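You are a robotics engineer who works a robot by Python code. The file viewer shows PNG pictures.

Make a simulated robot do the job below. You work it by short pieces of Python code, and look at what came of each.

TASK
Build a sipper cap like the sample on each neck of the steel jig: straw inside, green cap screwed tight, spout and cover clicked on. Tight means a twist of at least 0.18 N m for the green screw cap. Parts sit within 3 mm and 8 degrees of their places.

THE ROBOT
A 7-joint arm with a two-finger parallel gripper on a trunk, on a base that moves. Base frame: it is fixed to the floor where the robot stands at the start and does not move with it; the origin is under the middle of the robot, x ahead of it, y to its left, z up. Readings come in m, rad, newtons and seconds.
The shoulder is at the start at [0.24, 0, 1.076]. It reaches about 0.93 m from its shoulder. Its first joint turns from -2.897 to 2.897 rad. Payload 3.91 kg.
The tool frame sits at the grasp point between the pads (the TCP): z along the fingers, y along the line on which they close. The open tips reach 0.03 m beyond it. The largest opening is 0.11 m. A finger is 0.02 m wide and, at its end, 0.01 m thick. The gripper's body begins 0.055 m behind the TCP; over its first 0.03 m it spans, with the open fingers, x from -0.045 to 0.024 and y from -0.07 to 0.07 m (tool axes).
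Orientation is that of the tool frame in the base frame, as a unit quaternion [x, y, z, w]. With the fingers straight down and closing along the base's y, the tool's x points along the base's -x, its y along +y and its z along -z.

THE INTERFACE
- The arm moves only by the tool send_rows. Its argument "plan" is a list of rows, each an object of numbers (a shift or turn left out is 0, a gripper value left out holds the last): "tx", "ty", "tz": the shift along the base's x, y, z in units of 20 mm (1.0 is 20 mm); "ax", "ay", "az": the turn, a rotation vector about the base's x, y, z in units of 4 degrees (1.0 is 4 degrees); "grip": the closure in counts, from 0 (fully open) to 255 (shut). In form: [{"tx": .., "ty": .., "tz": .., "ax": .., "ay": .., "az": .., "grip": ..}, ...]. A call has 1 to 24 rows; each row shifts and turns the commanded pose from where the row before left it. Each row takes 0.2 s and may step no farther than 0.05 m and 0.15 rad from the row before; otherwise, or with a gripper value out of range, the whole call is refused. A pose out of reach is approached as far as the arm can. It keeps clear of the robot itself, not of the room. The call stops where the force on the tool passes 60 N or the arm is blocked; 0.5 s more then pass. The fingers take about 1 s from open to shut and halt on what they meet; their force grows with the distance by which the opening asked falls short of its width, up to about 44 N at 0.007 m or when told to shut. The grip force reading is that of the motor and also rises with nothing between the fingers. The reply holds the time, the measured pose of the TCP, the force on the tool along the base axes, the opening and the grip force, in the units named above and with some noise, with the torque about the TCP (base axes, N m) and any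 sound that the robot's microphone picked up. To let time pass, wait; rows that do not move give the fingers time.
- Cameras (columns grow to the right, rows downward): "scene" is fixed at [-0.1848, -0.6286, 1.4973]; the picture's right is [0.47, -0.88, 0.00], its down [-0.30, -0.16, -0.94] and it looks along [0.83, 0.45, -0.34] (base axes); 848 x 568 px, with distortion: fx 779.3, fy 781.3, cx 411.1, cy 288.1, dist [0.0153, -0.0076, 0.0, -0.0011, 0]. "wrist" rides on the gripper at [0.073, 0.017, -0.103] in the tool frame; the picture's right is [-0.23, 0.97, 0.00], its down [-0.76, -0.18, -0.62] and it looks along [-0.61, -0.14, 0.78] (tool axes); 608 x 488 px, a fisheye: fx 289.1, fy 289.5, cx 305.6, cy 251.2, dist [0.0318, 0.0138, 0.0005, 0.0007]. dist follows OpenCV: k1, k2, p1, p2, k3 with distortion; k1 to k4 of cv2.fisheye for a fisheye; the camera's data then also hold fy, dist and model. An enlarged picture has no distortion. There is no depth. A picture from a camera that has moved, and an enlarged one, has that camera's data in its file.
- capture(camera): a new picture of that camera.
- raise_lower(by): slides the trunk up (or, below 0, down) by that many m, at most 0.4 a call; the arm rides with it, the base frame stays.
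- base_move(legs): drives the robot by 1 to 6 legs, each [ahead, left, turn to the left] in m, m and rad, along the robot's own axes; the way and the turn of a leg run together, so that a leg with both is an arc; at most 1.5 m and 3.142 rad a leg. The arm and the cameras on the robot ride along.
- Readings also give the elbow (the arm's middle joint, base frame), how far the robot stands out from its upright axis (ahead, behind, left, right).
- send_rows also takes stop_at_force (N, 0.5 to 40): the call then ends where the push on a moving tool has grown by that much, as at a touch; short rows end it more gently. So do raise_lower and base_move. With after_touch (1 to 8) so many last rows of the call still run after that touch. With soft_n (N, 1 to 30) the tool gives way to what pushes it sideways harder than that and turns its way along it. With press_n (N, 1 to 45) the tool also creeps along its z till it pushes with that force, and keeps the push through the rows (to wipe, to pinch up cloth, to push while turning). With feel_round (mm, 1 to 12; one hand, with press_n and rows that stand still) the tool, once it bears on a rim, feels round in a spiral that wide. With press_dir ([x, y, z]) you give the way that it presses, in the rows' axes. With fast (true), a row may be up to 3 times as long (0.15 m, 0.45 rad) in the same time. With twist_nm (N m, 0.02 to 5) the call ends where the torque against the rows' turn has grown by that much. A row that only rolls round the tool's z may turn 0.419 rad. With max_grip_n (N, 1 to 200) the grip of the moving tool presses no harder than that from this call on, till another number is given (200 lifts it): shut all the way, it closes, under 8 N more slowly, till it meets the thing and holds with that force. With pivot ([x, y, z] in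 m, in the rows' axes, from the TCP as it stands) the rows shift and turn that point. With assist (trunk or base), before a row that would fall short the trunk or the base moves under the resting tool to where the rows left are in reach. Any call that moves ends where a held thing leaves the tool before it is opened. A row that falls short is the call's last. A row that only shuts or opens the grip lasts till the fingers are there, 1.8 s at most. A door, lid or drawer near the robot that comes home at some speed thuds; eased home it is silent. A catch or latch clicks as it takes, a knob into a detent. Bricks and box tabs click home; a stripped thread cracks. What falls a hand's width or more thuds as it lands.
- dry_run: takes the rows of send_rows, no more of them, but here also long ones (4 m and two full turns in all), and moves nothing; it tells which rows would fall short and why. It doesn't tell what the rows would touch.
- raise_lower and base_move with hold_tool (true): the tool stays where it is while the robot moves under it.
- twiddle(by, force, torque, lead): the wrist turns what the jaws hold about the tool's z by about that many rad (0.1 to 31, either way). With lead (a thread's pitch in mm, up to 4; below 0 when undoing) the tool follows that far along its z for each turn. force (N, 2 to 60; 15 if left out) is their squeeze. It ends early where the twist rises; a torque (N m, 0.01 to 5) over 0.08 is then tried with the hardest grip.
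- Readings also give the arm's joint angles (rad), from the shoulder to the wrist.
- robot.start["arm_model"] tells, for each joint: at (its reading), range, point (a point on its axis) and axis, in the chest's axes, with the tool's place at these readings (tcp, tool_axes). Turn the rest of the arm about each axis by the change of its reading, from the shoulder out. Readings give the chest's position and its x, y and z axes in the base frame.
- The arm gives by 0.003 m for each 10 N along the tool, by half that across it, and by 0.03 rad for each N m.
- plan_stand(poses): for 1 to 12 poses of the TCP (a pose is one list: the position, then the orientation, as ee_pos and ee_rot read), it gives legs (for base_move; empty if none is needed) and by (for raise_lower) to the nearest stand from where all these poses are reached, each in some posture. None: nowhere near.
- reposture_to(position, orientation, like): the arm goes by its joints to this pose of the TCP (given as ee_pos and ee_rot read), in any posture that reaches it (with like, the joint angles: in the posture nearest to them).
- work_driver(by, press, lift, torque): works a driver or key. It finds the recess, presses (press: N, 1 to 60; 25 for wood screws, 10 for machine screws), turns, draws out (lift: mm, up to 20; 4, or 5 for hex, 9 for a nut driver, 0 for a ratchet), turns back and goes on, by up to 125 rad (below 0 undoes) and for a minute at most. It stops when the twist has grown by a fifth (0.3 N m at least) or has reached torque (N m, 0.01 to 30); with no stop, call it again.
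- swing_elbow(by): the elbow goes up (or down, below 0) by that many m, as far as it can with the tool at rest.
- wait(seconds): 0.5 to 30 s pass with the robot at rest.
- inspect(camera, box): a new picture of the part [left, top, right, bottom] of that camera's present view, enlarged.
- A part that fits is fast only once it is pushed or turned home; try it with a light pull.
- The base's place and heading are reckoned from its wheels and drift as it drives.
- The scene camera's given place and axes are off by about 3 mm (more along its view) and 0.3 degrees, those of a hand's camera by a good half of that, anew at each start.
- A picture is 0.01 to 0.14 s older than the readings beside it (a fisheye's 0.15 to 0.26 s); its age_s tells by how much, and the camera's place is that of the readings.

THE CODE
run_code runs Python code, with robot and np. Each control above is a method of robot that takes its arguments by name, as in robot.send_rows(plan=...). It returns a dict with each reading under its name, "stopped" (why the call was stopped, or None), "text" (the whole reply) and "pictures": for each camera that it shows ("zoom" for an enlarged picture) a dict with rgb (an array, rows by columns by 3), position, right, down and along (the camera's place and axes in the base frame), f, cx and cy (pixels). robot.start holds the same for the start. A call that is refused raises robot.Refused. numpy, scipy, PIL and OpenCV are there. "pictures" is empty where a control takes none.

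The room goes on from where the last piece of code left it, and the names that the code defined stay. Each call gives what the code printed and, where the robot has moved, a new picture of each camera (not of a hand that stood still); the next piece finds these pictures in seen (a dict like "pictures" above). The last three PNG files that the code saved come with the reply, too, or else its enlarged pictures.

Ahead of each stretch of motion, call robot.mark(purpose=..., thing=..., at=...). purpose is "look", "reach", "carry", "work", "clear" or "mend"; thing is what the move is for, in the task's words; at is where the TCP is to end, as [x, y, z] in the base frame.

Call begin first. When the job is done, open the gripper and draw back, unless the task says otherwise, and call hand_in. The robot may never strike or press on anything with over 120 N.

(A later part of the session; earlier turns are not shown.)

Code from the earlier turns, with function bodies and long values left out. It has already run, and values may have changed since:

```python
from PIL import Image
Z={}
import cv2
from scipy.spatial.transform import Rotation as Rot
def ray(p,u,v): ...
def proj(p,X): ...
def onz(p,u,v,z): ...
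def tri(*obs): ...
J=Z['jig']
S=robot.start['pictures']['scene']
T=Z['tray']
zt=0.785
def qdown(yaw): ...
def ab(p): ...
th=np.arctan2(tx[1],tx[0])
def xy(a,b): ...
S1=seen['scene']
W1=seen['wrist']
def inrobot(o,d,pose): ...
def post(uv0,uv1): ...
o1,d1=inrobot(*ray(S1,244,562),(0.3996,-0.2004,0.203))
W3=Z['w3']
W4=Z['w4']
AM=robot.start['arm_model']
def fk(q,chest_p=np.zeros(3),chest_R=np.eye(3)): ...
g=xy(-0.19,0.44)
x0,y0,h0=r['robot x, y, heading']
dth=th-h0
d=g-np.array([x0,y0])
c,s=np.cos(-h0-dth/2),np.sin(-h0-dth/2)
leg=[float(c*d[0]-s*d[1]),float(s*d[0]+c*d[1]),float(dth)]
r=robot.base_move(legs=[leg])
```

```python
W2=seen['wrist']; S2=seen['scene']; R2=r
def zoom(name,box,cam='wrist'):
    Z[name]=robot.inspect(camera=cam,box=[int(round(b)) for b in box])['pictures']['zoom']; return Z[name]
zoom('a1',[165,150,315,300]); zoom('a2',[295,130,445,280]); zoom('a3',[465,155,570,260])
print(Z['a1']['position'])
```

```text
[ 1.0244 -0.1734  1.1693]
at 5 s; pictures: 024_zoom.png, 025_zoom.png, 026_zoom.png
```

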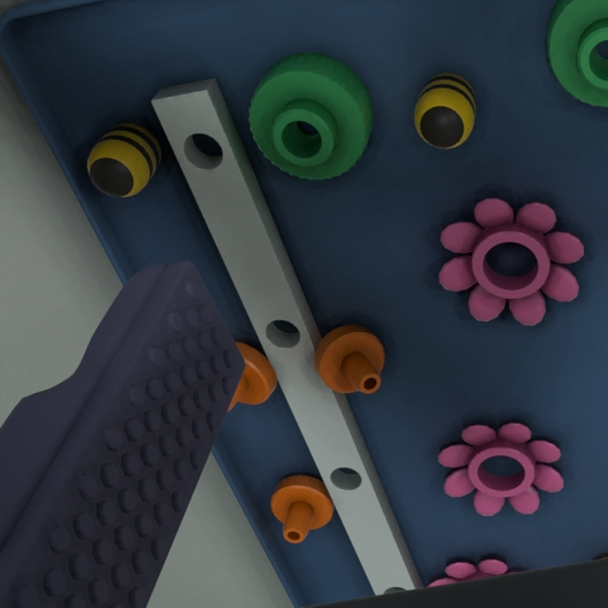

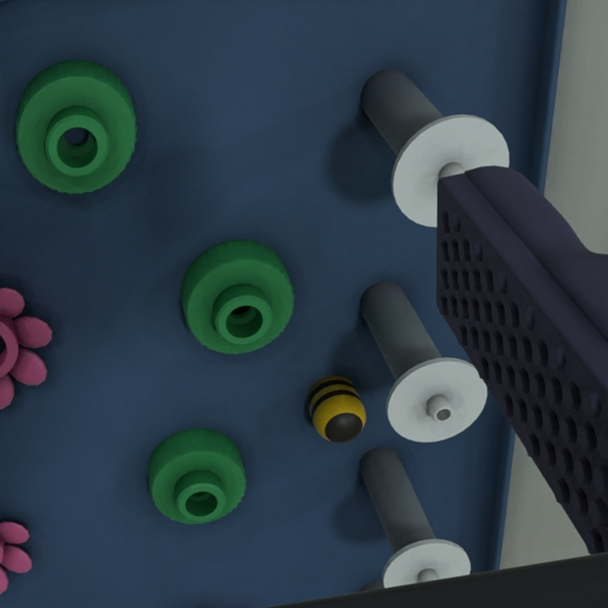

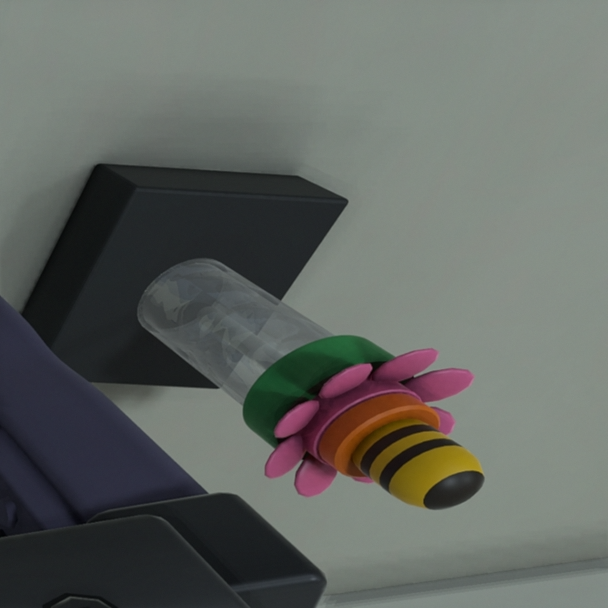

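```python
for i in range(6):
    c=robot.capture(camera='wrist'); p=c['pictures']['wrist']
    print(p['position'],p['along'],p['right'],[k for k in c.keys()], c.get('ee_pos'))
print(W2['position'],W2['along'])
for k in ('a1','a2','a3'): print(Z[k]['position'],Z[k]['along'])
zoom('fL',[165,195,235,265]); zoom('fR',[395,150,465,220])
```

```text
[ 1.0244 -0.1734  1.1693] [ 0.6223 -0.0033 -0.7828] [0.0053 1.     0.    ] ['stopped', 'text', 'taken', 'pictures'] None
[ 1.0244 -0.1734  1.1693] [ 0.6223 -0.0033 -0.7828] [0.0053 1.     0.    ] ['stopped', 'text', 'taken', 'pictures'] None
[ 1.0244 -0.1734  1.1693] [ 0.6223 -0.0033 -0.7828] [0.0053 1.     0.    ] ['stopped', 'text', 'taken', 'pictures'] None
[ 1.0244 -0.1734  1.1693] [ 0.6223 -0.0033 -0.7828] [0.0053 1.     0.    ] ['stopped', 'text', 'taken', 'pictures'] None
[ 1.0244 -0.1734  1.1693] [ 0.6223 -0.0033 -0.7828] [0.0053 1.     0.    ] ['stopped', 'text', 'taken', 'pictures'] None
[ 1.0244 -0.1734  1.1693] [ 0.6223 -0.0033 -0.7828] [0.0053 1.     0.    ] ['stopped', 'text', 'taken', 'pictures'] None
[ 1.0244 -0.1734  1.1693] [ 0.6223 -0.0033 -0.7828]
[ 1.0244 -0.1734  1.1693] [ 0.6223 -0.0033 -0.7828]
[ 1.0244 -0.1734  1.1693] [ 0.6223 -0.0033 -0.7828]
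[ 1.0244 -0.1734  1.1693] [ 0.6223 -0.0033 -0.7828]
at 5 s; pictures: 033_zoom.png, 034_zoom.png
```

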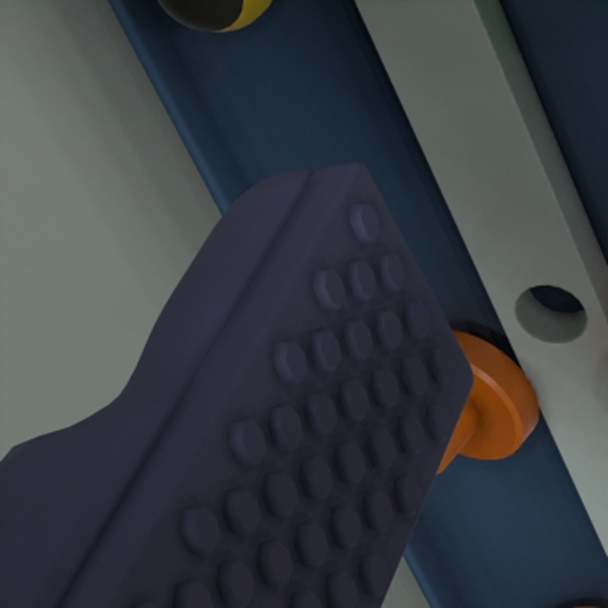

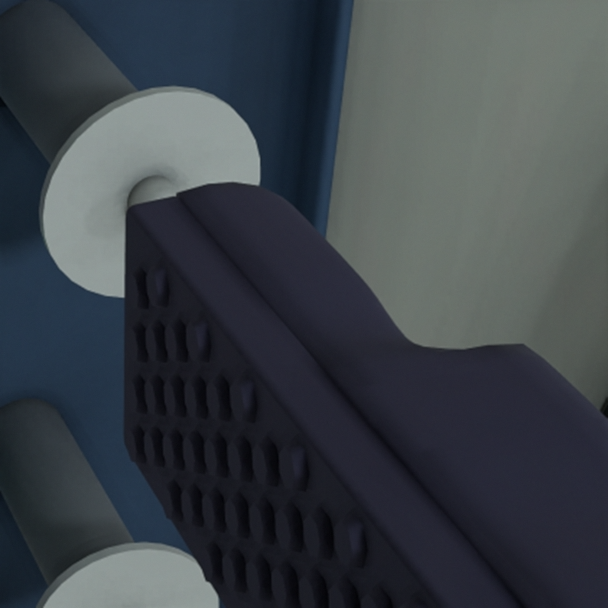

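```python
def camR(p): return np.stack([p['right'],p['down'],p['along']],1)
for rr,p in [(robot.start,robot.start['pictures']['wrist']),(R2,W2)]:
    Rt=Rot.from_quat(rr['ee_rot']).as_matrix()
    print(Rt.T@(p['position']-np.array(rr['ee_pos'])));print(Rt.T@camR(p))
phi=np.arctan2(0.2270,0.9739); el=np.arcsin(0.6224)
def mount(phi,el):
    u=np.array([np.cos(phi),np.sin(phi),0]); z=np.array([0,0,1.])
    rt=np.array([-np.sin(phi),np.cos(phi),0]); al=-np.sin(el)*u+np.cos(el)*z; dn=np.cross(al,rt)
    return np.stack([rt,dn,al],1)
Rm0=mount(phi,el); pm0=np.array([0.073,0.017,-0.103]); print(Rm0)
def intool(p,Rm=None,pm=None):
    Rm=Rm0 if Rm is None else Rm; pm=pm0 if pm is None else pm
    q=dict(p); q['position']=pm; q['right'],q['down'],q['along']=Rm.T; return q
print(proj(intool(Z['fL']),[[0.01,-0.0552,0.03],[-0.01,-0.0552,0.03]]))
print(proj(intool(Z['fR']),[[0.01,0.0552,0.03],[-0.01,0.0552,0.03]]))
for k,uv in [('fL',(362,163)),('fL',(473,378)),('fR',(128,206)),('fR',(125,445))]:
    print(k,onz(intool(Z[k]),*uv,0.03))
```

```text
[ 0.0734  0.018  -0.1037]
[[-0.227  -0.7613 -0.6074]
 [ 0.974  -0.1763 -0.143 ]
 [ 0.0017 -0.6239  0.7814]]
[ 0.0734  0.0175 -0.1052]
[[-0.2258 -0.7626 -0.6062]
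 [ 0.9742 -0.1767 -0.1405]
 [ 0.     -0.6223  0.7828]]
[[-0.227  -0.7623 -0.6062]
 [ 0.9739 -0.1777 -0.1413]
 [ 0.     -0.6224  0.7827]]
[[351.4655 166.1774]
 [469.6649 389.4625]]
[[110.1379 212.021 ]
 [109.8613 458.577 ]]
fL [ 0.0101 -0.0544  0.03  ]
fL [-0.0091 -0.0545  0.03  ]
fR [0.0102 0.0564 0.03  ]
fR [-0.0091  0.0563  0.03  ]
at 5 s; pictures: none, as the robot has not moved
```

```python
A1,A2,A3=Z['a1'],Z['a2'],Z['a3']
# two wrist views, 0.175 m apart
print('cap1',tri((A2,78,152),(W3,337,317)))
print('cap4',tri((A1,301,140),(W3,171,351)))
print('rail',tri((A1,203,151),(W3,115,350)))
print('bee1',tri((A1,439,130),(W3,246,343)))
print('bee3',tri((A1,110,179),(W3,68,367)))
print('st1 flange',tri((A2,450,171),(W3,541,352)))
print('st2',tri((A2,443,414),(Z['tr1'],290,215)))
print('st1',onz(A2,450,171,0.857),'st2',onz(A2,436.5,400,0.857))
def rows_for(ps,Rs,grips=None):
    rows=[]
    for i in range(1,len(ps)):
        d=(ps[i]-ps[i-1])/0.02; w=np.degrees((Rs[i]*Rs[i-1].inv()).as_rotvec())/4
        row=dict(tx=float(d[0]),ty=float(d[1]),tz=float(d[2]),ax=float(w[0]),ay=float(w[1]),az=float(w[2]))
        if grips is not None and grips[i] is not None: row['grip']=float(np.clip(grips[i],0,255))
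        rows.append(row)
    return rows
def Rd(yaw_deg,lean_deg=0):
    # yaw from the table's depth axis; 0 = camera on the robot's side
    return Rot.from_euler('z',th+np.radians(yaw_deg))*Rot.from_quat([0,1,0,0])*Rot.from_euler('y',-np.radians(lean_deg))
def P(a,b,z): return np.append(xy(a,b),z)
p0=np.array(r['ee_pos']); Q0=Rot.from_quat(r['ee_rot'])
def dry(seq):
    ps=[p0]+[s[0] for s in seq]; Rs=[Q0]+[s[1] for s in seq]
    d=robot.dry_run(plan=rows_for(ps,Rs)); print(d['text']); return d
d=dry([(P(0.40,0.43,0.90),Rd(0)),(P(0.40,0.43,0.98),Rd(0)),(P(0.30,0.62,1.0),Rd(0)),(P(0.19,0.97,1.0),Rd(0)),(P(0.19,0.97,0.90),Rd(0)),(P(0.19,0.97,1.0),Rd(0)),(P(0.19,0.70,1.0),Rd(0)),(P(0.19,0.70,0.9),Rd(0)),(P(0.19,0.70,1.0),Rd(0)),(P(0.40,0.43,0.98),Rd(0)),(P(0.69,0.43,0.83),Rd(0))])
print(d.keys())
d=dry([(P(0.65,0.19,0.82),Rd(0))]); d=dry([(P(0.65,0.19,0.82),Rd(-20))]); d=dry([(P(0.385,0.125,0.82),Rd(0))])
```

```text
cap1 (array([ 1.1549, -0.1608,  0.8134]), [0.02, 0.02])
cap4 (array([ 1.1811, -0.2713,  0.8144]), [0.01, 0.01])
rail (array([ 1.191 , -0.3122,  0.8014]), [0.03, 0.03])
bee1 (array([ 1.1788, -0.2212,  0.8108]), [0.85, 0.85])
bee3 (array([ 1.1969, -0.3447,  0.8118]), [0.37, 0.37])
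st1 flange (array([ 1.1429, -0.049 ,  0.8631]), [0.75, 0.75])
st2 (array([ 1.2301, -0.0279,  0.8648]), [3.64, 3.64])
st1 [ 1.1454 -0.0473  0.857 ] st2 [ 1.2298 -0.0318  0.857 ]
every row is in reach
dict_keys(['stopped', 'text', 'every row is in reach', 'pictures'])
every row is in reach
every row is in reach
every row is in reach
at 5 s; pictures: scene, wrist
```

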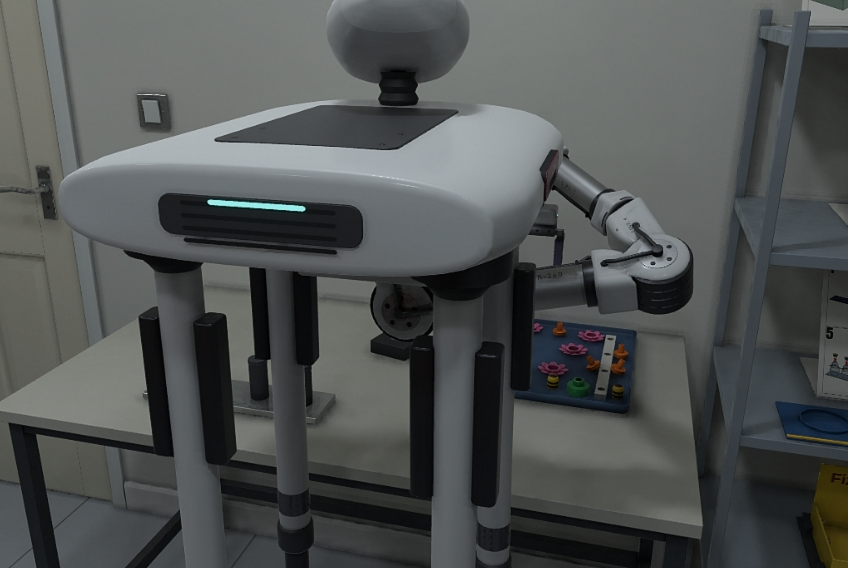

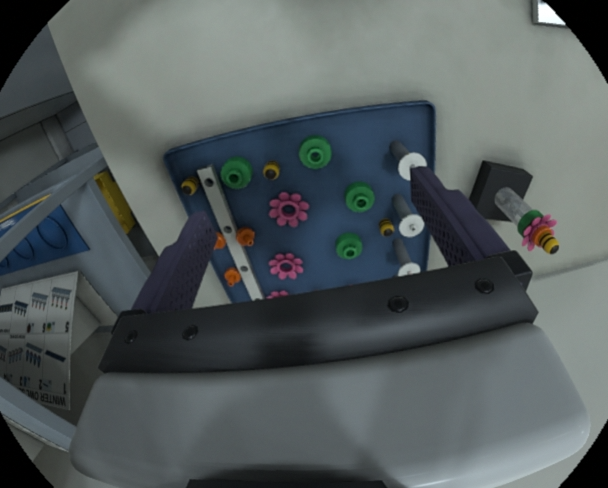

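```python
from scipy.spatial.transform import Slerp
CMD={'p':np.array([1.0999,-0.1743,1.0645]),'R':Rot.from_euler('z',0.2223)*Rot.from_quat([0,1,0,0]),'g':0.0}
LOG=[]
def cnt(w): return float(np.clip(255*(1-w/0.1104),0,255))
def path(pts,rad=0.03):
    # polyline with rounded corners, dense
    pts=[np.array(p,float) for p in pts]; out=[pts[0]]
    for i in range(1,len(pts)-1):
        a,b,c=pts[i-1],pts[i],pts[i+1]; l1=np.linalg.norm(b-a); l2=np.linalg.norm(c-b)
        ri=rad[i-1] if hasattr(rad,'__len__') else rad
        r1=min(ri,l1*(0.5 if i>1 else 0.95)); r2=min(ri,l2*(0.5 if i<len(pts)-2 else 0.95))
        s=b+(a-b)/l1*r1; e=b+(c-b)/l2*r2
        for t in np.linspace(0,1,12): out.append((1-t)**2*s+2*t*(1-t)*b+t*t*e)
    out.append(pts[-1]); return np.array(out)
def plan_go(pts,R=None,w=None,v=0.042,rad=0.03,rspan=(0,1),gspan=(0,0.7),nmin=2,ramp=2):
    R=CMD['R'] if R is None else R
    D=path([CMD['p']]+list(pts),rad); s=np.r_[0,np.cumsum(np.linalg.norm(np.diff(D,axis=0),axis=1))]; L=s[-1]
    ang=(R*CMD['R'].inv()).magnitude()
    for n in range(nmin,200):
        k=np.arange(n)+0.5; sp=np.minimum(1,np.minimum(k,n-k)/ramp); u=np.r_[0,np.cumsum(sp)]/sp.sum()
        ur=np.clip((u-rspan[0])/(rspan[1]-rspan[0]),0,1)
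        if np.diff(u).max()*L<=v and np.diff(ur).max()*ang<=0.145: break
    ps=[np.array([np.interp(x*L,s,D[:,j]) for j in range(3)]) for x in u] if L>1e-9 else [CMD['p']]*len(u)
    rv=(R*CMD['R'].inv()).as_rotvec(); Rs=[Rot.from_rotvec(rv*x)*CMD['R'] for x in ur]
    gs=None
    if w is not None:
        ug=np.clip((u-gspan[0])/(gspan[1]-gspan[0]),0,1); gs=[None if x<=0 else cnt(w) for x in ug]
    return ps,Rs,gs
def short(r):
    print('t',r['t'],'pos',r['ee_pos'],'err mm',np.round((np.array(r['ee_pos'])-CMD['p'])*1000,1),'rot err',np.round(np.degrees((Rot.from_quat(r['ee_rot'])*CMD['R'].inv()).as_rotvec()),2),'\n  F',r['wrist_force'],'T',r['ft_torque'],'w',r['gripper_width'],'gf',r['grip_force'],'q',r['joint angles'],'elb',r['elbow'],'trunk',r['trunk travel left (down, up)'],'stop',r['stopped'])
    known=('t','ee_pos','ee_rot','wrist_force','ft_torque','gripper_width','grip_force','joint angles','elbow','trunk travel','robot x','stands out','chest')
    for ln in r['text'].split('\n'):
        if not any(ln.startswith(k+':') or (len(k)>4 and ln.startswith(k)) for k in known): print('  >>',ln)
def run(ps,Rs,gs,**kw):
    global r
    rows=rows_for(ps,Rs,gs)
    for i in range(0,len(rows),24):
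        r=robot.send_rows(plan=rows[i:i+24],**kw); LOG.append(r)
        if r['stopped']:
            CMD['p']=np.array(r['ee_pos']); CMD['R']=Rot.from_quat(r['ee_rot']); short(r); return r
    CMD['p']=np.array(ps[-1]); CMD['R']=Rs[-1]; short(r); return r
def go(pts,R=None,w=None,kw={},**k): return run(*plan_go(pts,R,w,**k),**kw)
robot.mark(purpose='reach',thing='straw',at=[1.144,-0.048,0.893])
go([[1.144,-0.048,0.928]],Rd(0),w=0.028)
```

```text
t 6.5 pos [1.1436, -0.0485, 0.9286] err mm [-0.4 -0.5  0.6] rot err [ 0.01 -0.11 -0.01] 
  F [-0.2, 0.0, 0.0] T [0.02, 0.03, -0.03] w 0.0282 gf 0.0 q [1.246, 1.789, -1.482, 2.325, -1.354, 1.487, -2.059] elb [1.0139, -0.3836, 1.1534] trunk [-0.591, 0.091] stop None
  >> joints allow a turn about the tool's z of: [2.443, -0.873]
at 7 s; pictures: scene, wrist
```

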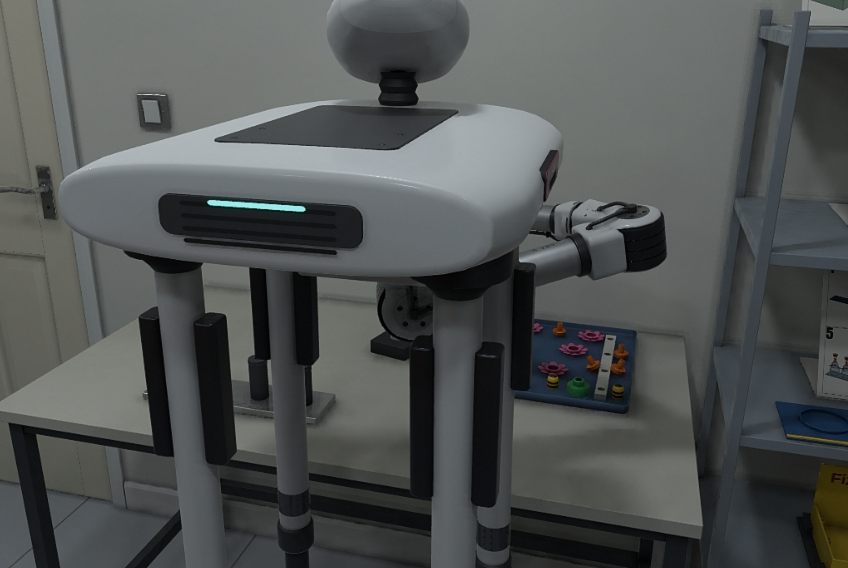

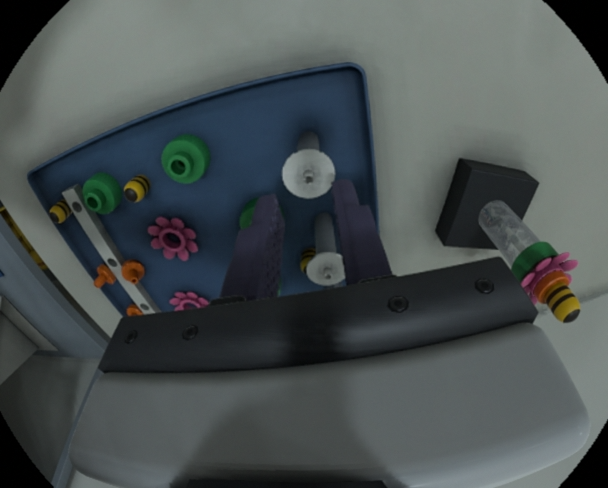

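```python
W5=seen['wrist']; R5=r
zoom('b1',[250,125,370,245]); zoom('b2',[140,120,230,280]); zoom('b3',[285,205,375,295])
print(W5['position'],W5['along'],W5['right'])
```

```text
[ 1.0691 -0.047   1.0332] [ 0.6248 -0.0047 -0.7808] [ 0.0064  1.     -0.001 ]
at 7 s; pictures: 042_zoom.png, 043_zoom.png, 044_zoom.png
```

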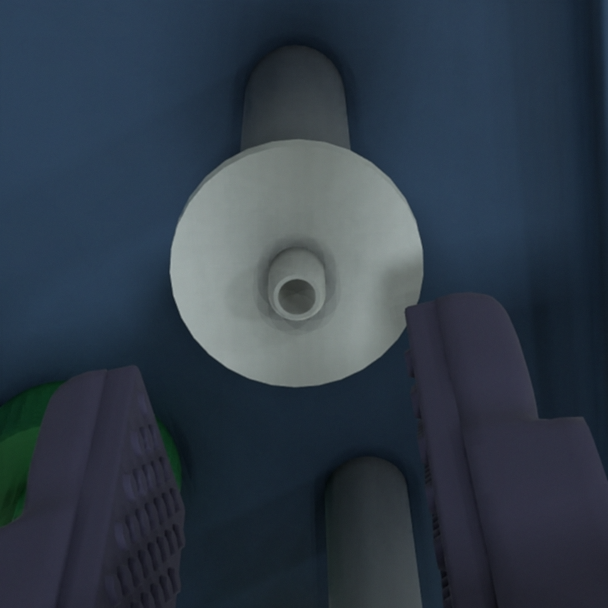

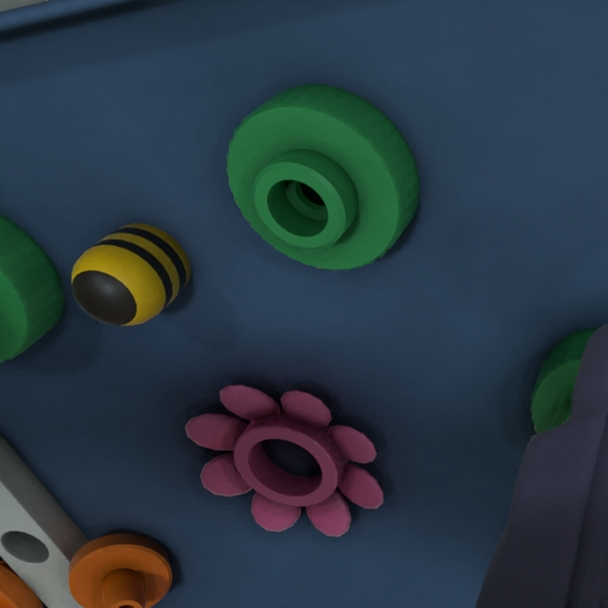

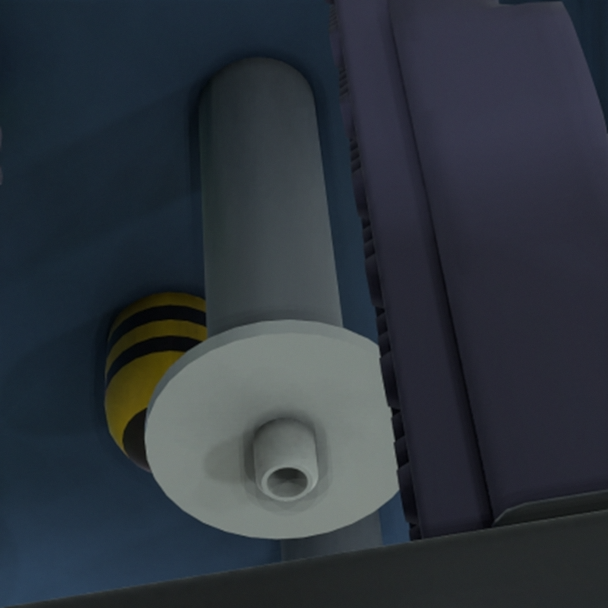

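```python
B1,B2,B3=Z['b1'],Z['b2'],Z['b3']
Rt=Rot.from_quat(R5['ee_rot']).as_matrix(); print(Rt.T@(W5['position']-np.array(R5['ee_pos'])))
print('cap1',tri((A2,78,152),(B2,298,208)))
print('st2',tri((A2,443,414),(B3,287,483)))
print('fl1',tri((A1,510,268),(B2,286,465)))
print('st1',tri((A2,450,171),(B1,297,267)))
for uv in [(138,366),(185,535),(406,307)]: print(onz(intool(B1),*uv,0.03))
from scipy.optimize import least_squares
from scipy.ndimage import map_coordinates, gaussian_filter
def basis(ax):
    ax=np.array(ax,float); ax/=np.linalg.norm(ax); u=np.cross([0,1,0],ax); u/=np.linalg.norm(u); return u,np.cross(ax,u),ax
def circ(c,rad,ang,ax=(0,0,1)):
    u,v,_=basis(ax); return np.array(c)+rad*(np.outer(np.cos(ang),u)+np.outer(np.sin(ang),v))
def camaz(p,c,ax=(0,0,1)):
    u,v,_=basis(ax); d=p['position']-np.array(c); return np.arctan2(d@v,d@u)
def edges(p,c,rad,arcs,win,ax=(0,0,1),step=4,sign=0,chan=None):
    img=p['rgb'].astype(float); az=camaz(p,c,ax)
    ang=np.concatenate([np.radians(np.arange(a,b,step)) for a,b in arcs])+az
    q=proj(p,circ(c,rad,ang,ax)); q2=proj(p,circ(c,rad,ang+0.01,ax)); t=q2-q; t/=np.linalg.norm(t,axis=1)[:,None]
    n=np.stack([t[:,1],-t[:,0]],1); cc=proj(p,[c])[0]; n*=np.sign(((q-cc)*n).sum(1))[:,None]
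    s=np.arange(-win,win+.01,0.25); out=[]
    ims=[gaussian_filter(img[...,k],1.0) for k in range(3)] if chan is None else [gaussian_filter(img@np.array(chan,float),1.0)]
    for qi,ni,ti in zip(q,n,t):
        if not(2<qi[0]<img.shape[1]-3 and 2<qi[1]<img.shape[0]-3): continue
        pr=np.array([np.mean([map_coordinates(im,[(qi[1]+s*ni[1]+o*ti[1]),(qi[0]+s*ni[0]+o*ti[0])],order=1,mode='nearest') for o in(-1.5,0,1.5)],0) for im in ims])
        g=np.gradient(pr,axis=1)
        gm=np.linalg.norm(g,axis=0) if sign==0 else sign*g.sum(0)
        j=np.argmax(gm)
        if 0<j<len(s)-1: out.append(qi+s[j]*ni)
    return np.array(out).reshape(-1,2)
def fit(views,c0,circs,free=('x','y'),wins=(10,5,3),ax=(0,0,1)):
    # circs: [radius, dz, arcs, opts]; arcs in degrees, 0 = the side nearest the camera
    if isinstance(views,dict): views=[views]
    c=np.array(c0,float); cs=[list(k) for k in circs]; axv=np.array(ax,float)/np.linalg.norm(ax)
    for win in wins:
        E=[(p,i,edges(p,c+axv*k[1],k[0],k[2],win,axv,**(k[3] if len(k)>3 else {}))) for p in views for i,k in enumerate(cs)]
        E=[(p,i,np.array([ray(p,*e)[1] for e in ed])) for p,i,ed in E if len(ed)]
        def unpack(x):
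            cc=c.copy(); c2=[list(k) for k in cs]; a=axv.copy()
            for f,xv in zip(free,x):
                if f in 'xyz': cc['xyz'.index(f)]+=xv*1e-3
                elif f=='tx': a[0]+=xv*0.02
                elif f=='ty': a[1]+=xv*0.02
                elif f[0]=='r': c2[int(f[1:])][0]+=xv*1e-3
                elif f[0]=='h': c2[int(f[1:])][1]+=xv*1e-3
            return cc,c2,a/np.linalg.norm(a)
        def res(x):
            cc,c2,a=unpack(x); o=[]
            for p,i,ds in E:
                ci=cc+a*c2[i][1]; t=((ci-p['position'])@a)/(ds@a); X=p['position']+ds*t[:,None]
                o.append((np.linalg.norm(X-ci,axis=1)-c2[i][0])*1000)
            return np.concatenate(o)
        sol=least_squares(res,np.zeros(len(free)),loss='soft_l1',f_scale=0.08)
        c,cs,axv=unpack(sol.x)
    return dict(c=c,cs=cs,ax=axv,med=float(np.median(np.abs(sol.fun))),n=len(sol.fun))
def show(p,items,name='ov.png',pts=()):
    im=np.ascontiguousarray(np.clip(p['rgb'].astype(float)*1.3,0,255).astype(np.uint8))
    for f in items:
        for k in f['cs']:
            q=proj(p,circ(f['c']+f['ax']*k[1],k[0],np.radians(np.arange(0,360,6)),f['ax']))
            for u,v in q:
                if abs(u)<5000 and abs(v)<5000: cv2.circle(im,(int(round(u*8)),int(round(v*8))),6,(255,40,40),-1,cv2.LINE_AA,3)
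    for X in pts:
        u,v=proj(p,[X])[0]; cv2.drawMarker(im,(int(round(u)),int(round(v))),(0,255,255),cv2.MARKER_CROSS,10,1)
    if name: Image.fromarray(im).save(name)
    return im
def pf(f): print('c',f['c'],'r',[round(k[0]*1000,2) for k in f['cs']],'h',[round(k[1]*1000,2) for k in f['cs']],'ax',f['ax'],'med',round(f['med'],3),f['n'])
f=fit([B1],onz(B1,297,267,0.86),[[0.017,0,[(80,280)]],[0.017,-0.002,[(-50,50)]],[0.0024,0.008,[(0,360)]]],free=('x','y','r0','r1','r2','h2'));pf(f);show(B1,[f])
```

```text
[ 0.0721  0.0179 -0.1047]
cap1 (array([ 1.1575, -0.1606,  0.804 ]), [0.72, 0.72])
st2 (array([ 1.2331, -0.0299,  0.8617]), [0.42, 0.42])
fl1 (array([ 1.2515, -0.201 ,  0.7842]), [0.48, 0.48])
st1 (array([ 1.1473, -0.0454,  0.8524]), [0.08, 0.08])
[ 0.01   -0.0136  0.03  ]
[-0.0124 -0.0146  0.03  ]
[0.0101 0.0158 0.03  ]
c [ 1.145  -0.0456  0.86  ] r [np.float64(17.02), np.float64(17.2), np.float64(2.44)] h [0, -2.0, np.float64(7.3)] ax [0. 0. 1.] med 0.013 163
at 7 s; pictures: ov.png
```

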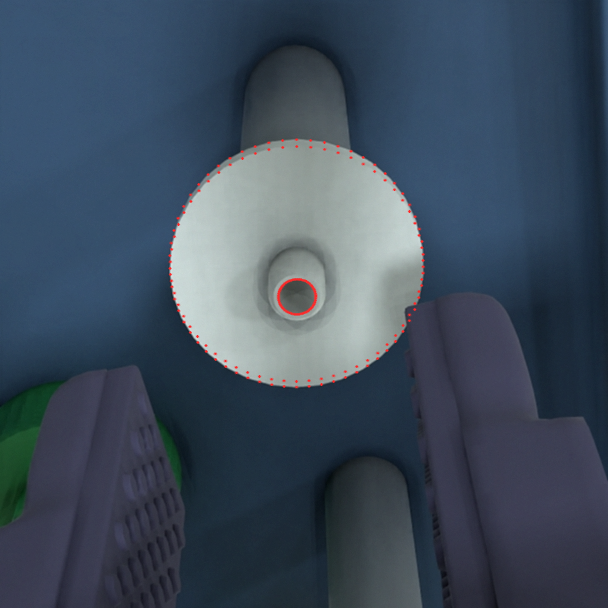

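```python
pm=np.array([0.0732,0.0162,-0.1043]); Rm=Rm0.copy()
def cam(p,pos=None,R=None):
    pos=CMD['p'] if pos is None else np.array(pos); R=(CMD['R'] if R is None else R).as_matrix()
    q=dict(p); q['position']=pos+R@pm; q['right'],q['down'],q['along']=(R@Rm).T; return q
def pf(f): print('c',f['c'],'r',[float(round(k[0]*1000,2)) for k in f['cs']],'h',[float(round(k[1]*1000,2)) for k in f['cs']],'ax',f['ax'],'med',round(f['med'],3),f['n'])
t1,t2,t3=Z['tr1'],Z['tr2'],Z['tr3']
fs=[]
for uv in [(235,323),(289,235),(339,154),(384,78)]:
    f=fit(t1,onz(t1,*uv,0.853),[[0.017,0,[(70,150),(210,290)]],[0.017,-0.002,[(-85,85)]]],free=('x','y','r0','r1'),wins=(5,3,2)); pf(f); fs.append(f)
for uv in [(434,393),(543,310)]:
    f=fit(t1,onz(t1,*uv,0.804),[[0.0072,0,[(0,360)]],[0.022,-0.026,[(-85,85)]],[0.0215,-0.0105,[(100,140),(220,260)]],[0.011,-0.0105,[(-80,80)]]],free=('x','y','r0','r1','h1','h2','r2','r3','h3'),wins=(5,3,2)); pf(f); fs.append(f)
show(t1,fs,'ov1.png')
fs=[]
for uv in [(163,159),(324,179),(490,201),(660,223)]:
    f=fit(J,onz(J,*uv,0.868),[[0.0045,0,[(0,360)]],[0.0175,0,[(90,270)]],[0.0175,-0.078,[(-85,85)]]],free=('x','y','r0','r1','r2','h2'),wins=(5,3,2)); pf(f); fs.append(f)
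show(J,fs,'ov2.png');
```

```text
c [ 1.1549 -0.0361  0.853 ] r [17.61, 17.77] h [0.0, -2.0] ax [0. 0. 1.] med 0.189 83
c [ 1.2395 -0.0198  0.853 ] r [17.56, 17.93] h [0.0, -2.0] ax [0. 0. 1.] med 0.183 81
c [ 1.324  -0.0036  0.853 ] r [17.48, 18.01] h [0.0, -2.0] ax [0. 0. 1.] med 0.175 79
c [1.4085 0.0126 0.853 ] r [17.4, 18.08] h [0.0, -2.0] ax [0. 0. 1.] med 0.141 82
c [ 1.2334 -0.0827  0.804 ] r [7.18, 21.93, 21.27, 11.01] h [0.0, -27.97, -11.31, -11.2] ax [0. 0. 1.] med 0.065 192
c [ 1.3257 -0.0904  0.804 ] r [7.13, 21.93, 21.24, 11.01] h [0.0, -27.94, -11.31, -11.19] ax [0. 0. 1.] med 0.073 192
c [0.8261 0.4478 0.868 ] r [5.03, 17.28, 17.42] h [0.0, 0.0, -81.17] ax [0. 0. 1.] med 0.029 178
c [0.8452 0.3587 0.868 ] r [4.97, 17.23, 17.57] h [0.0, 0.0, -81.01] ax [0. 0. 1.] med 0.035 178
c [0.8644 0.2697 0.868 ] r [5.06, 17.23, 17.49] h [0.0, 0.0, -81.05] ax [0. 0. 1.] med 0.023 178
c [0.8836 0.1807 0.868 ] r [5.04, 17.12, 17.61] h [0.0, 0.0, -81.02] ax [0. 0. 1.] med 0.025 176
at 7 s; pictures: ov1.png, ov2.png
```

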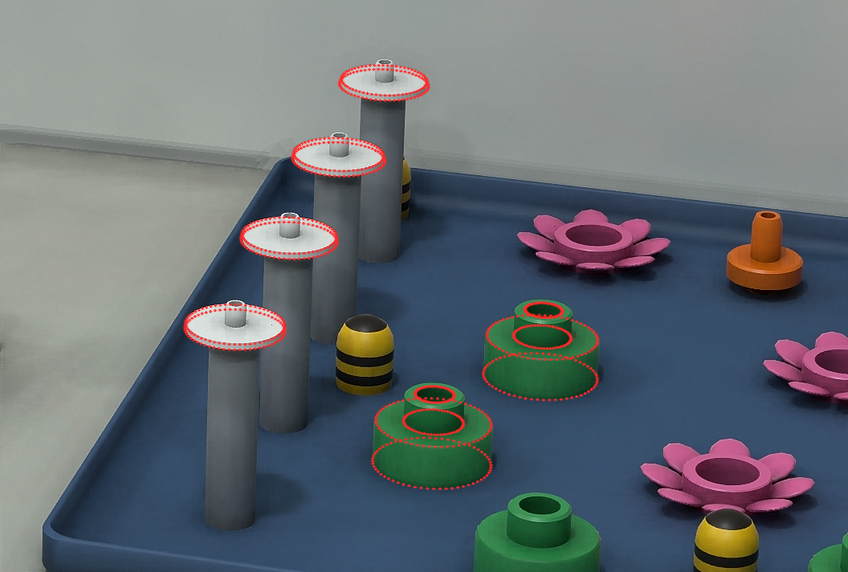

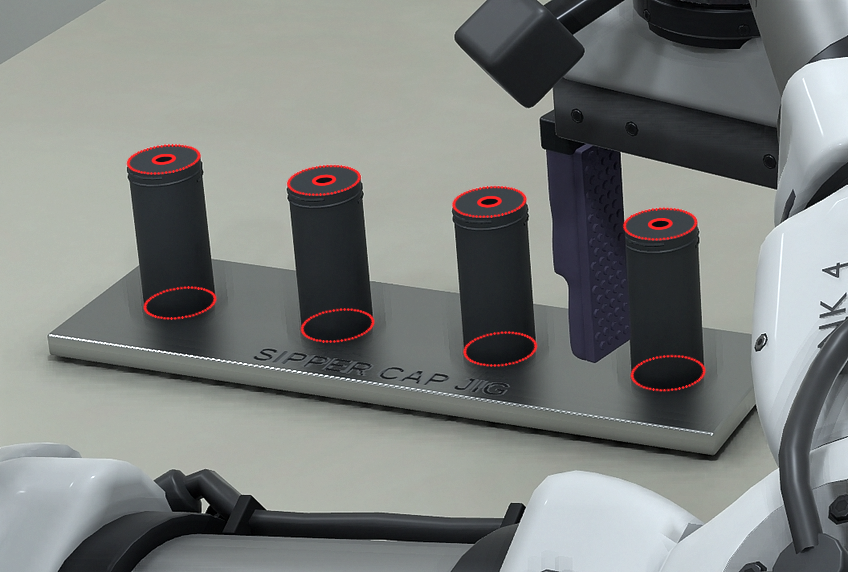

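```python
b1,b2,b3=cam(B1),cam(B2),cam(B3)
for z in (0.854,0.858):
    fa=fit(b1,onz(b1,297,267,z),[[0.0173,0,[(80,280)]],[0.0173,-0.002,[(-50,50)]]],free=('x','y','r0','r1'));pf(fa)
    fb=fit(b3,onz(b3,284,438,z),[[0.0173,0,[(180,290)]],[0.0173,-0.002,[(-70,30)]]],free=('x','y','r0','r1'));pf(fb)
    print(np.linalg.norm(fa['c']-fb['c']))
for z in (0.804,0.808):
    fc=fit(b2,onz(b2,298,208,z),[[0.0071,0,[(0,360)]],[0.0217,-0.0276,[(-75,75)]],[0.0217,-0.012,[(110,250)]]],free=('x','y','r0','r1','r2'),wins=(8,4,2)); pf(fc)
show(b3,[fb],'ov1.png');show(b2,[fc],'ov2.png');
```

```text
c [ 1.1464 -0.0468  0.854 ] r [17.5, 17.66] h [0.0, -2.0] ax [0. 0. 1.] med 0.015 73
c [ 1.2329 -0.0311  0.854 ] r [16.37, 19.09] h [0.0, -2.0] ax [0. 0. 1.] med 0.102 46
0.08785571356089118
c [ 1.1447 -0.0468  0.858 ] r [17.1, 17.26] h [0.0, -2.0] ax [0. 0. 1.] med 0.025 74
c [ 1.2275 -0.0315  0.858 ] r [17.54, 17.03] h [0.0, -2.0] ax [0. 0. 1.] med 0.037 45
0.08419909882131424
c [ 1.1556 -0.1612  0.804 ] r [7.25, 22.4, 21.66] h [0.0, -27.6, -12.0] ax [0. 0. 1.] med 0.015 161
c [ 1.1541 -0.1592  0.808 ] r [7.12, 21.83, 21.4] h [0.0, -27.6, -12.0] ax [0. 0. 1.] med 0.017 162
at 7 s; pictures: ov1.png, ov2.png
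```

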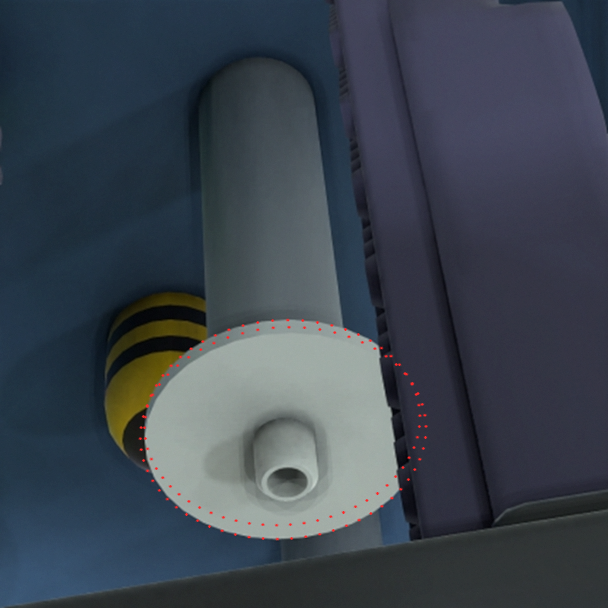

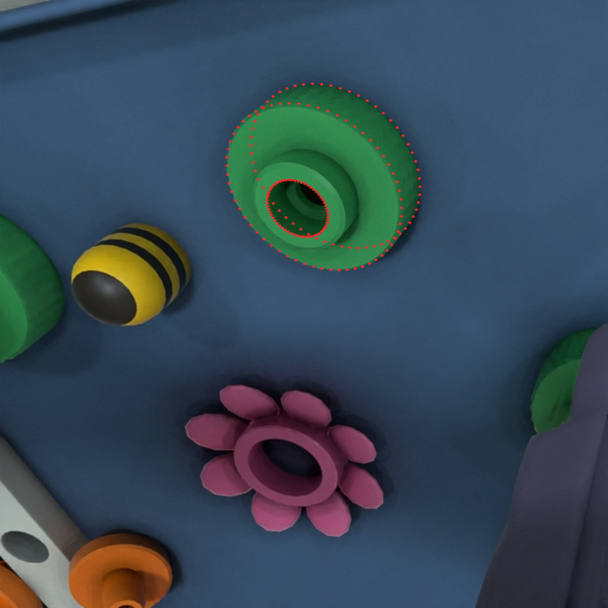

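```python
ZFL=0.858
go([[1.1447,-0.0468,ZFL+0.0318]],w=0.018,v=0.016)
def ztip(name='t',half=55,dv=0):
    return cam(zoom(name,[306-half,212-half+dv,306+half,212+half+dv]))
t=ztip()
f=fit(t,[1.1447,-0.0468,ZFL],[[0.0171,0,[(170,195)]],[0.0172,-0.002,[(-45,45)]],[0.00245,0.0074,[(0,360)]]],free=('x','y','z'));pf(f);show(t,[f],pts=[CMD['p']-[0,0,0.03]]);
```

```text
t 7.6 pos [1.1436, -0.0456, 0.8906] err mm [-1.1  1.2  0.8] rot err [ 0.01 -0.11 -0.01] 
  F [0.8, 0.5, 3.4] T [-0.01, 0.02, 0.02] w 0.0178 gf 0.0 q [1.23, 1.749, -1.583, 2.337, -1.452, 1.44, -2.04] elb [1.023, -0.3867, 1.1391] trunk [-0.591, 0.091] stop None
  >> joints allow a turn about the tool's z of: [5.061, -0.873]
c [ 1.1446 -0.0475  0.8569] r [17.1, 17.2, 2.45] h [0.0, -2.0, 7.4] ax [0. 0. 1.] med 0.122 91
at 8 s; pictures: scene, wrist, ov.png
```

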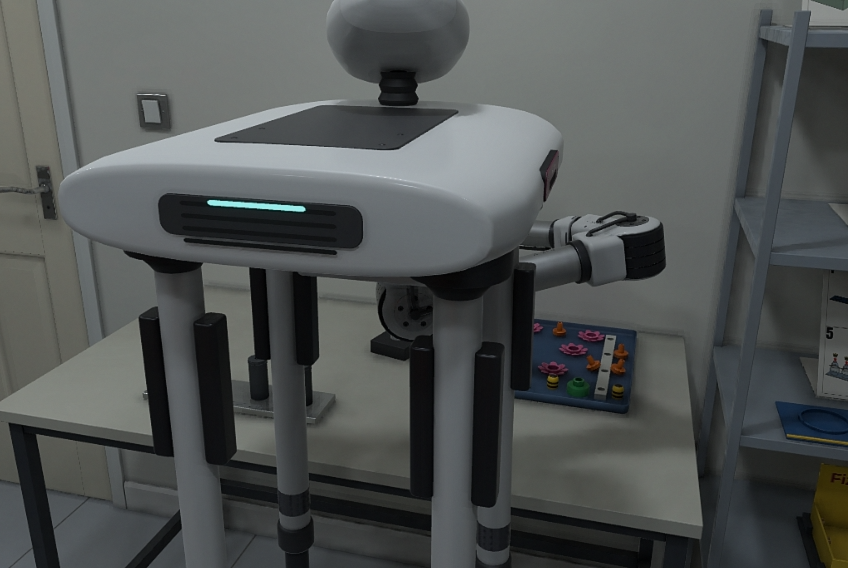

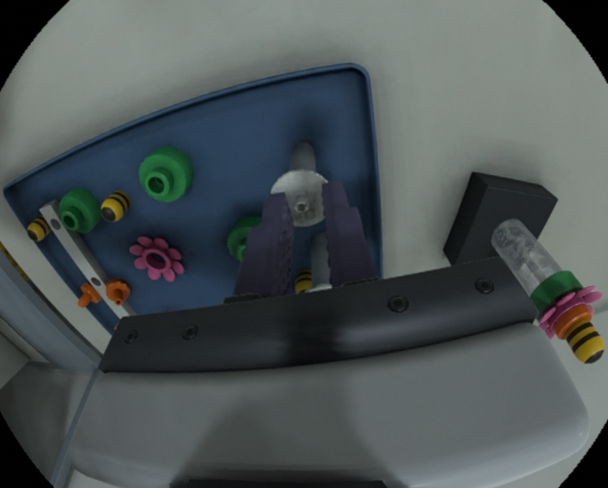

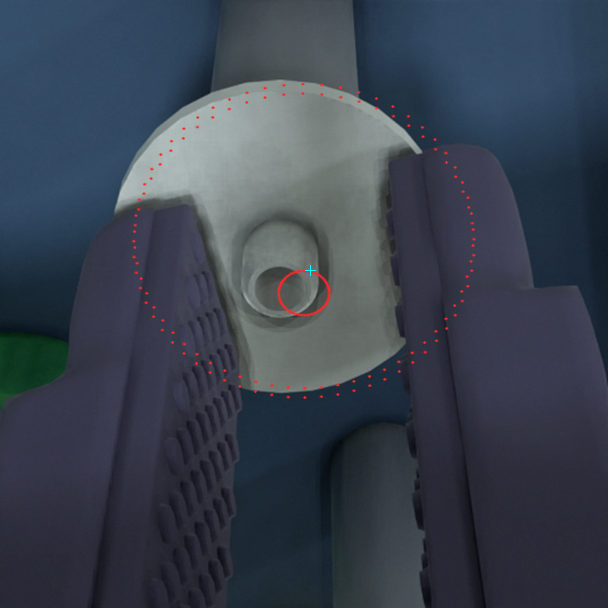

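```python
def pose_from_pic(p):
    R=camR(p)@Rm0.T; return p['position']-R@np.array([0.073,0.0177,-0.1045]),Rot.from_matrix(R)
for rr,p in [(robot.start,robot.start['pictures']['wrist']),(R2,W2),(R5,W5),(r,seen['wrist'])]:
    pp,RR=pose_from_pic(p); Q=Rot.from_quat(rr['ee_rot'])
    fkp=fk(rr['joint angles'],np.array(rr['chest position']),np.array(rr['chest axes']).T)[0]
    print(rr['ee_pos'],pp,fkp,np.round(np.degrees((RR*Q.inv()).as_rotvec()),2),rr['chest position'],rr['robot x, y, heading'])
f=fit(t,onz(t,281,239,ZFL),[[0.0171,0,[(165,200)]],[0.0172,-0.002,[(-45,45)]],[0.00245,0.0074,[(0,360)]]],free=('x','y','z'));pf(f);show(t,[f],pts=[CMD['p']-[0,0,0.03]]);
print(CMD['R'].inv().apply(f['c']-CMD['p']))
for uv in [(191,204),(390,155)]: print(onz(intool(Z['t'],Rm,pm),*uv,0.03))
```

```text
[0.5146, -0.1344, 1.064] [ 0.5143 -0.1344  1.0633] [ 0.5144 -0.1352  1.0646] [-0.12 -0.09  0.  ] [0.14, -0.0005, 1.0764] [-0.0005, 0.0018, 0.001]
[1.0999, -0.1743, 1.0641] [ 1.0995 -0.1745  1.0648] [ 1.0997 -0.1738  1.0643] [-0.    0.01  0.07] [0.7045, -0.1261, 1.0762] [0.5666, -0.1536, 0.221]
[1.1436, -0.0485, 0.9286] [ 1.1445 -0.0482  0.9289] [ 1.1439 -0.0476  0.9291] [-0.07 -0.06  0.01] [0.7048, -0.126, 1.0761] [0.5717, -0.1587, 0.22]
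[1.1436, -0.0456, 0.8906] [ 1.146  -0.0473  0.8915] [ 1.144  -0.0467  0.8915] [ 0.03 -0.05 -0.15] [0.7047, -0.126, 1.0762] [0.5717, -0.1587, 0.22]
c [ 1.1407 -0.0496  0.8629] r [17.1, 17.2, 2.45] h [0.0, -2.0, 7.4] ax [0. 0. 1.] med 0.068 82
[ 0.0045 -0.0018  0.0269]
[ 0.0097 -0.0096  0.03  ]
[0.0103 0.0101 0.03  ]
at 8 s; pictures: ov.png
```

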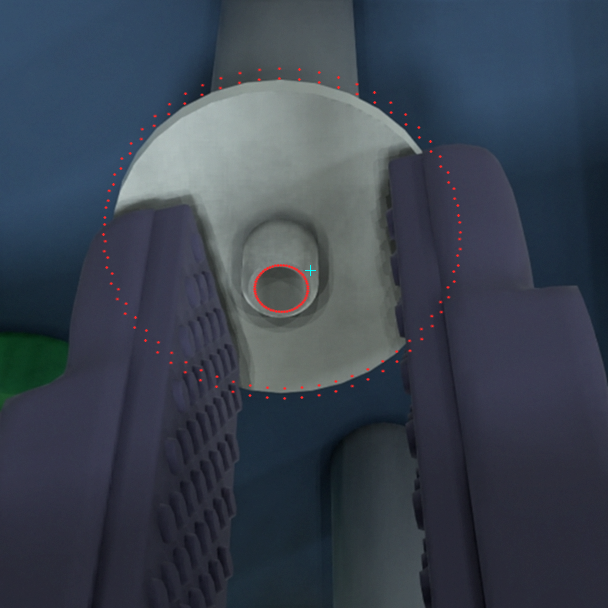

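```python
def fitpts(p,c0,groups,free=('x','y','z'),ax=(0,0,1)):
    # groups: [radius, dz, [(u,v),...]]
    c0=np.array(c0,float); ax=np.array(ax,float)
    def unpack(x):
        cc=c0.copy(); g=[list(k) for k in groups]
        for f,xv in zip(free,x):
            if f in 'xyz': cc['xyz'.index(f)]+=xv*1e-3
            elif f[0]=='r': g[int(f[1:])][0]+=xv*1e-3
            elif f[0]=='h': g[int(f[1:])][1]+=xv*1e-3
        return cc,g
    def res(x):
        cc,g=unpack(x); o=[]
        for rad,dz,pts in g:
            ci=cc+ax*dz
            for uv in pts:
                O,d=ray(p,*uv); X=O+d*((ci-O)@ax)/(d@ax); o.append((np.linalg.norm(X-ci)-rad)*1000)
        return np.array(o)
    s=least_squares(res,np.zeros(len(free))); cc,g=unpack(s.x)
    return dict(c=cc,cs=[[k[0],k[1]] for k in g],ax=ax,med=float(np.abs(s.fun).max()),n=len(s.fun))
f=fitpts(t,onz(t,281,239,0.8598),[[0.0171,0,[(250,389),(290,392),(340,384),(380,365),(400,348)]],[0.0171,-0.002,[(280,80),(200,96),(150,140),(360,96),(410,140)]]],free=('x','y','z'));pf(f)
f=fit(t,f['c'],[[0.0171,0,[(165,205)]],[0.0171,-0.002,[(-60,55)]],[0.00245,0.0074,[(0,360)]]],free=('x','y','z','h2','r2'),wins=(4,3));pf(f);show(t,[f],pts=[CMD['p']-[0,0,0.03]]);
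print(CMD['R'].inv().apply(f['c']-CMD['p']))
print({k:Z['t'][k] for k in('f','cx','cy')},{k:Z['b1'][k] for k in('f','cx','cy')})
# things that did not move, seen from the last two poses
W6=seen['wrist']
c2=cam(zoom('c2',[120,130,210,290]))
fc2=fit(c2,fc['c'],[[0.0071,0,[(0,360)]],[0.0217,-0.0276,[(-75,75)]],[0.0214,-0.012,[(110,250)]]],free=('x','y'),wins=(12,8,4,2)); pf(fc2); pf(fc); show(c2,[fc2],'ov2.png');
```

```text
c [ 1.1445 -0.0497  0.856 ] r [17.1, 17.1] h [0.0, -2.0] ax [0. 0. 1.] med 0.294 10
c [ 1.1444 -0.0499  0.8562] r [17.1, 17.1, 2.43] h [0.0, -2.0, 7.64] ax [0. 0. 1.] med 0.025 127
[ 0.0009 -0.0029  0.0336]
{'f': 1529.1, 'cx': 301.8, 'cy': 521.4} {'f': 1355.5, 'cx': 281.1, 'cy': 636.9}
c [ 1.1532 -0.1611  0.808 ] r [7.1, 21.7, 21.4] h [0.0, -27.6, -12.0] ax [0. 0. 1.] med 0.069 161
c [ 1.1541 -0.1592  0.808 ] r [7.12, 21.83, 21.4] h [0.0, -27.6, -12.0] ax [0. 0. 1.] med 0.017 162
at 8 s; pictures: ov.png, ov2.png
```

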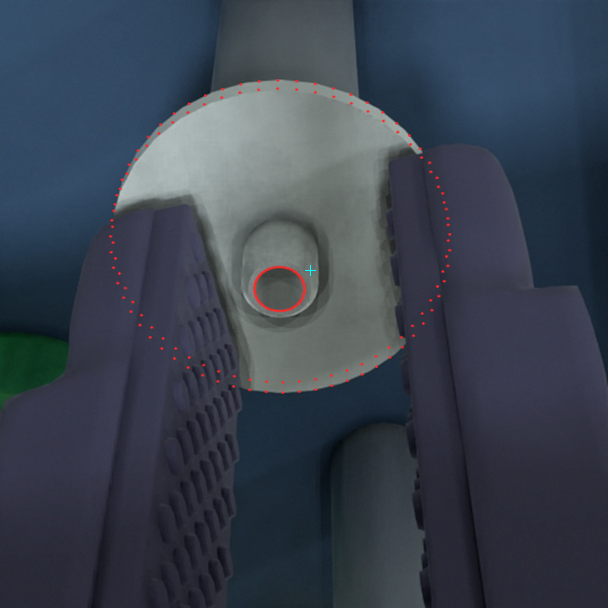

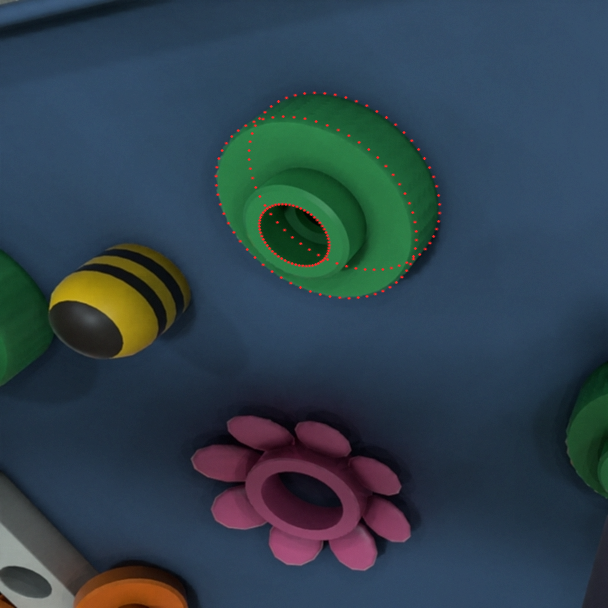

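```python
X=onz(intool(Z['t'],Rm,pm),280,288.5,0.03-0.0074); print(X)
d=CMD['R'].apply([X[0]*0.6,X[1],0])+[0,0,0.002]; print(d)
ps,Rs,gs=plan_go([CMD['p']+d],nmin=2)
ps+=[ps[-1]]*2;Rs+=[Rs[-1]]*2
run(ps,Rs,[None,None,None,None,255],max_grip_n=15)
t=ztip()
X=onz(intool(Z['t'],Rm,pm),280,288.5,0.03-0.0074)
show(t,[],pts=[CMD['p']-[0,0,0.03],CMD['p']-[0,0,0.0245]]);
```

```text
[ 0.0028 -0.0023  0.0226]
[-0.0011 -0.0026  0.002 ]
t 9.6 pos [1.143, -0.0502, 0.8928] err mm [-0.6 -0.8  1. ] rot err [ 0.01 -0.11 -0.01] 
  F [0.0, 0.3, 0.9] T [0.01, -0.01, -0.02] w 0.0063 gf 28.3 q [1.241, 1.749, -1.578, 2.34, -1.45, 1.442, -2.047] elb [1.0197, -0.3844, 1.1423] trunk [-0.591, 0.091] stop None
  >> mean force: [0.15, 0.23, 0.04]
  >> joints allow a turn about the tool's z of: [4.712, -0.873]
at 10 s; pictures: scene, wrist, ov.png
```

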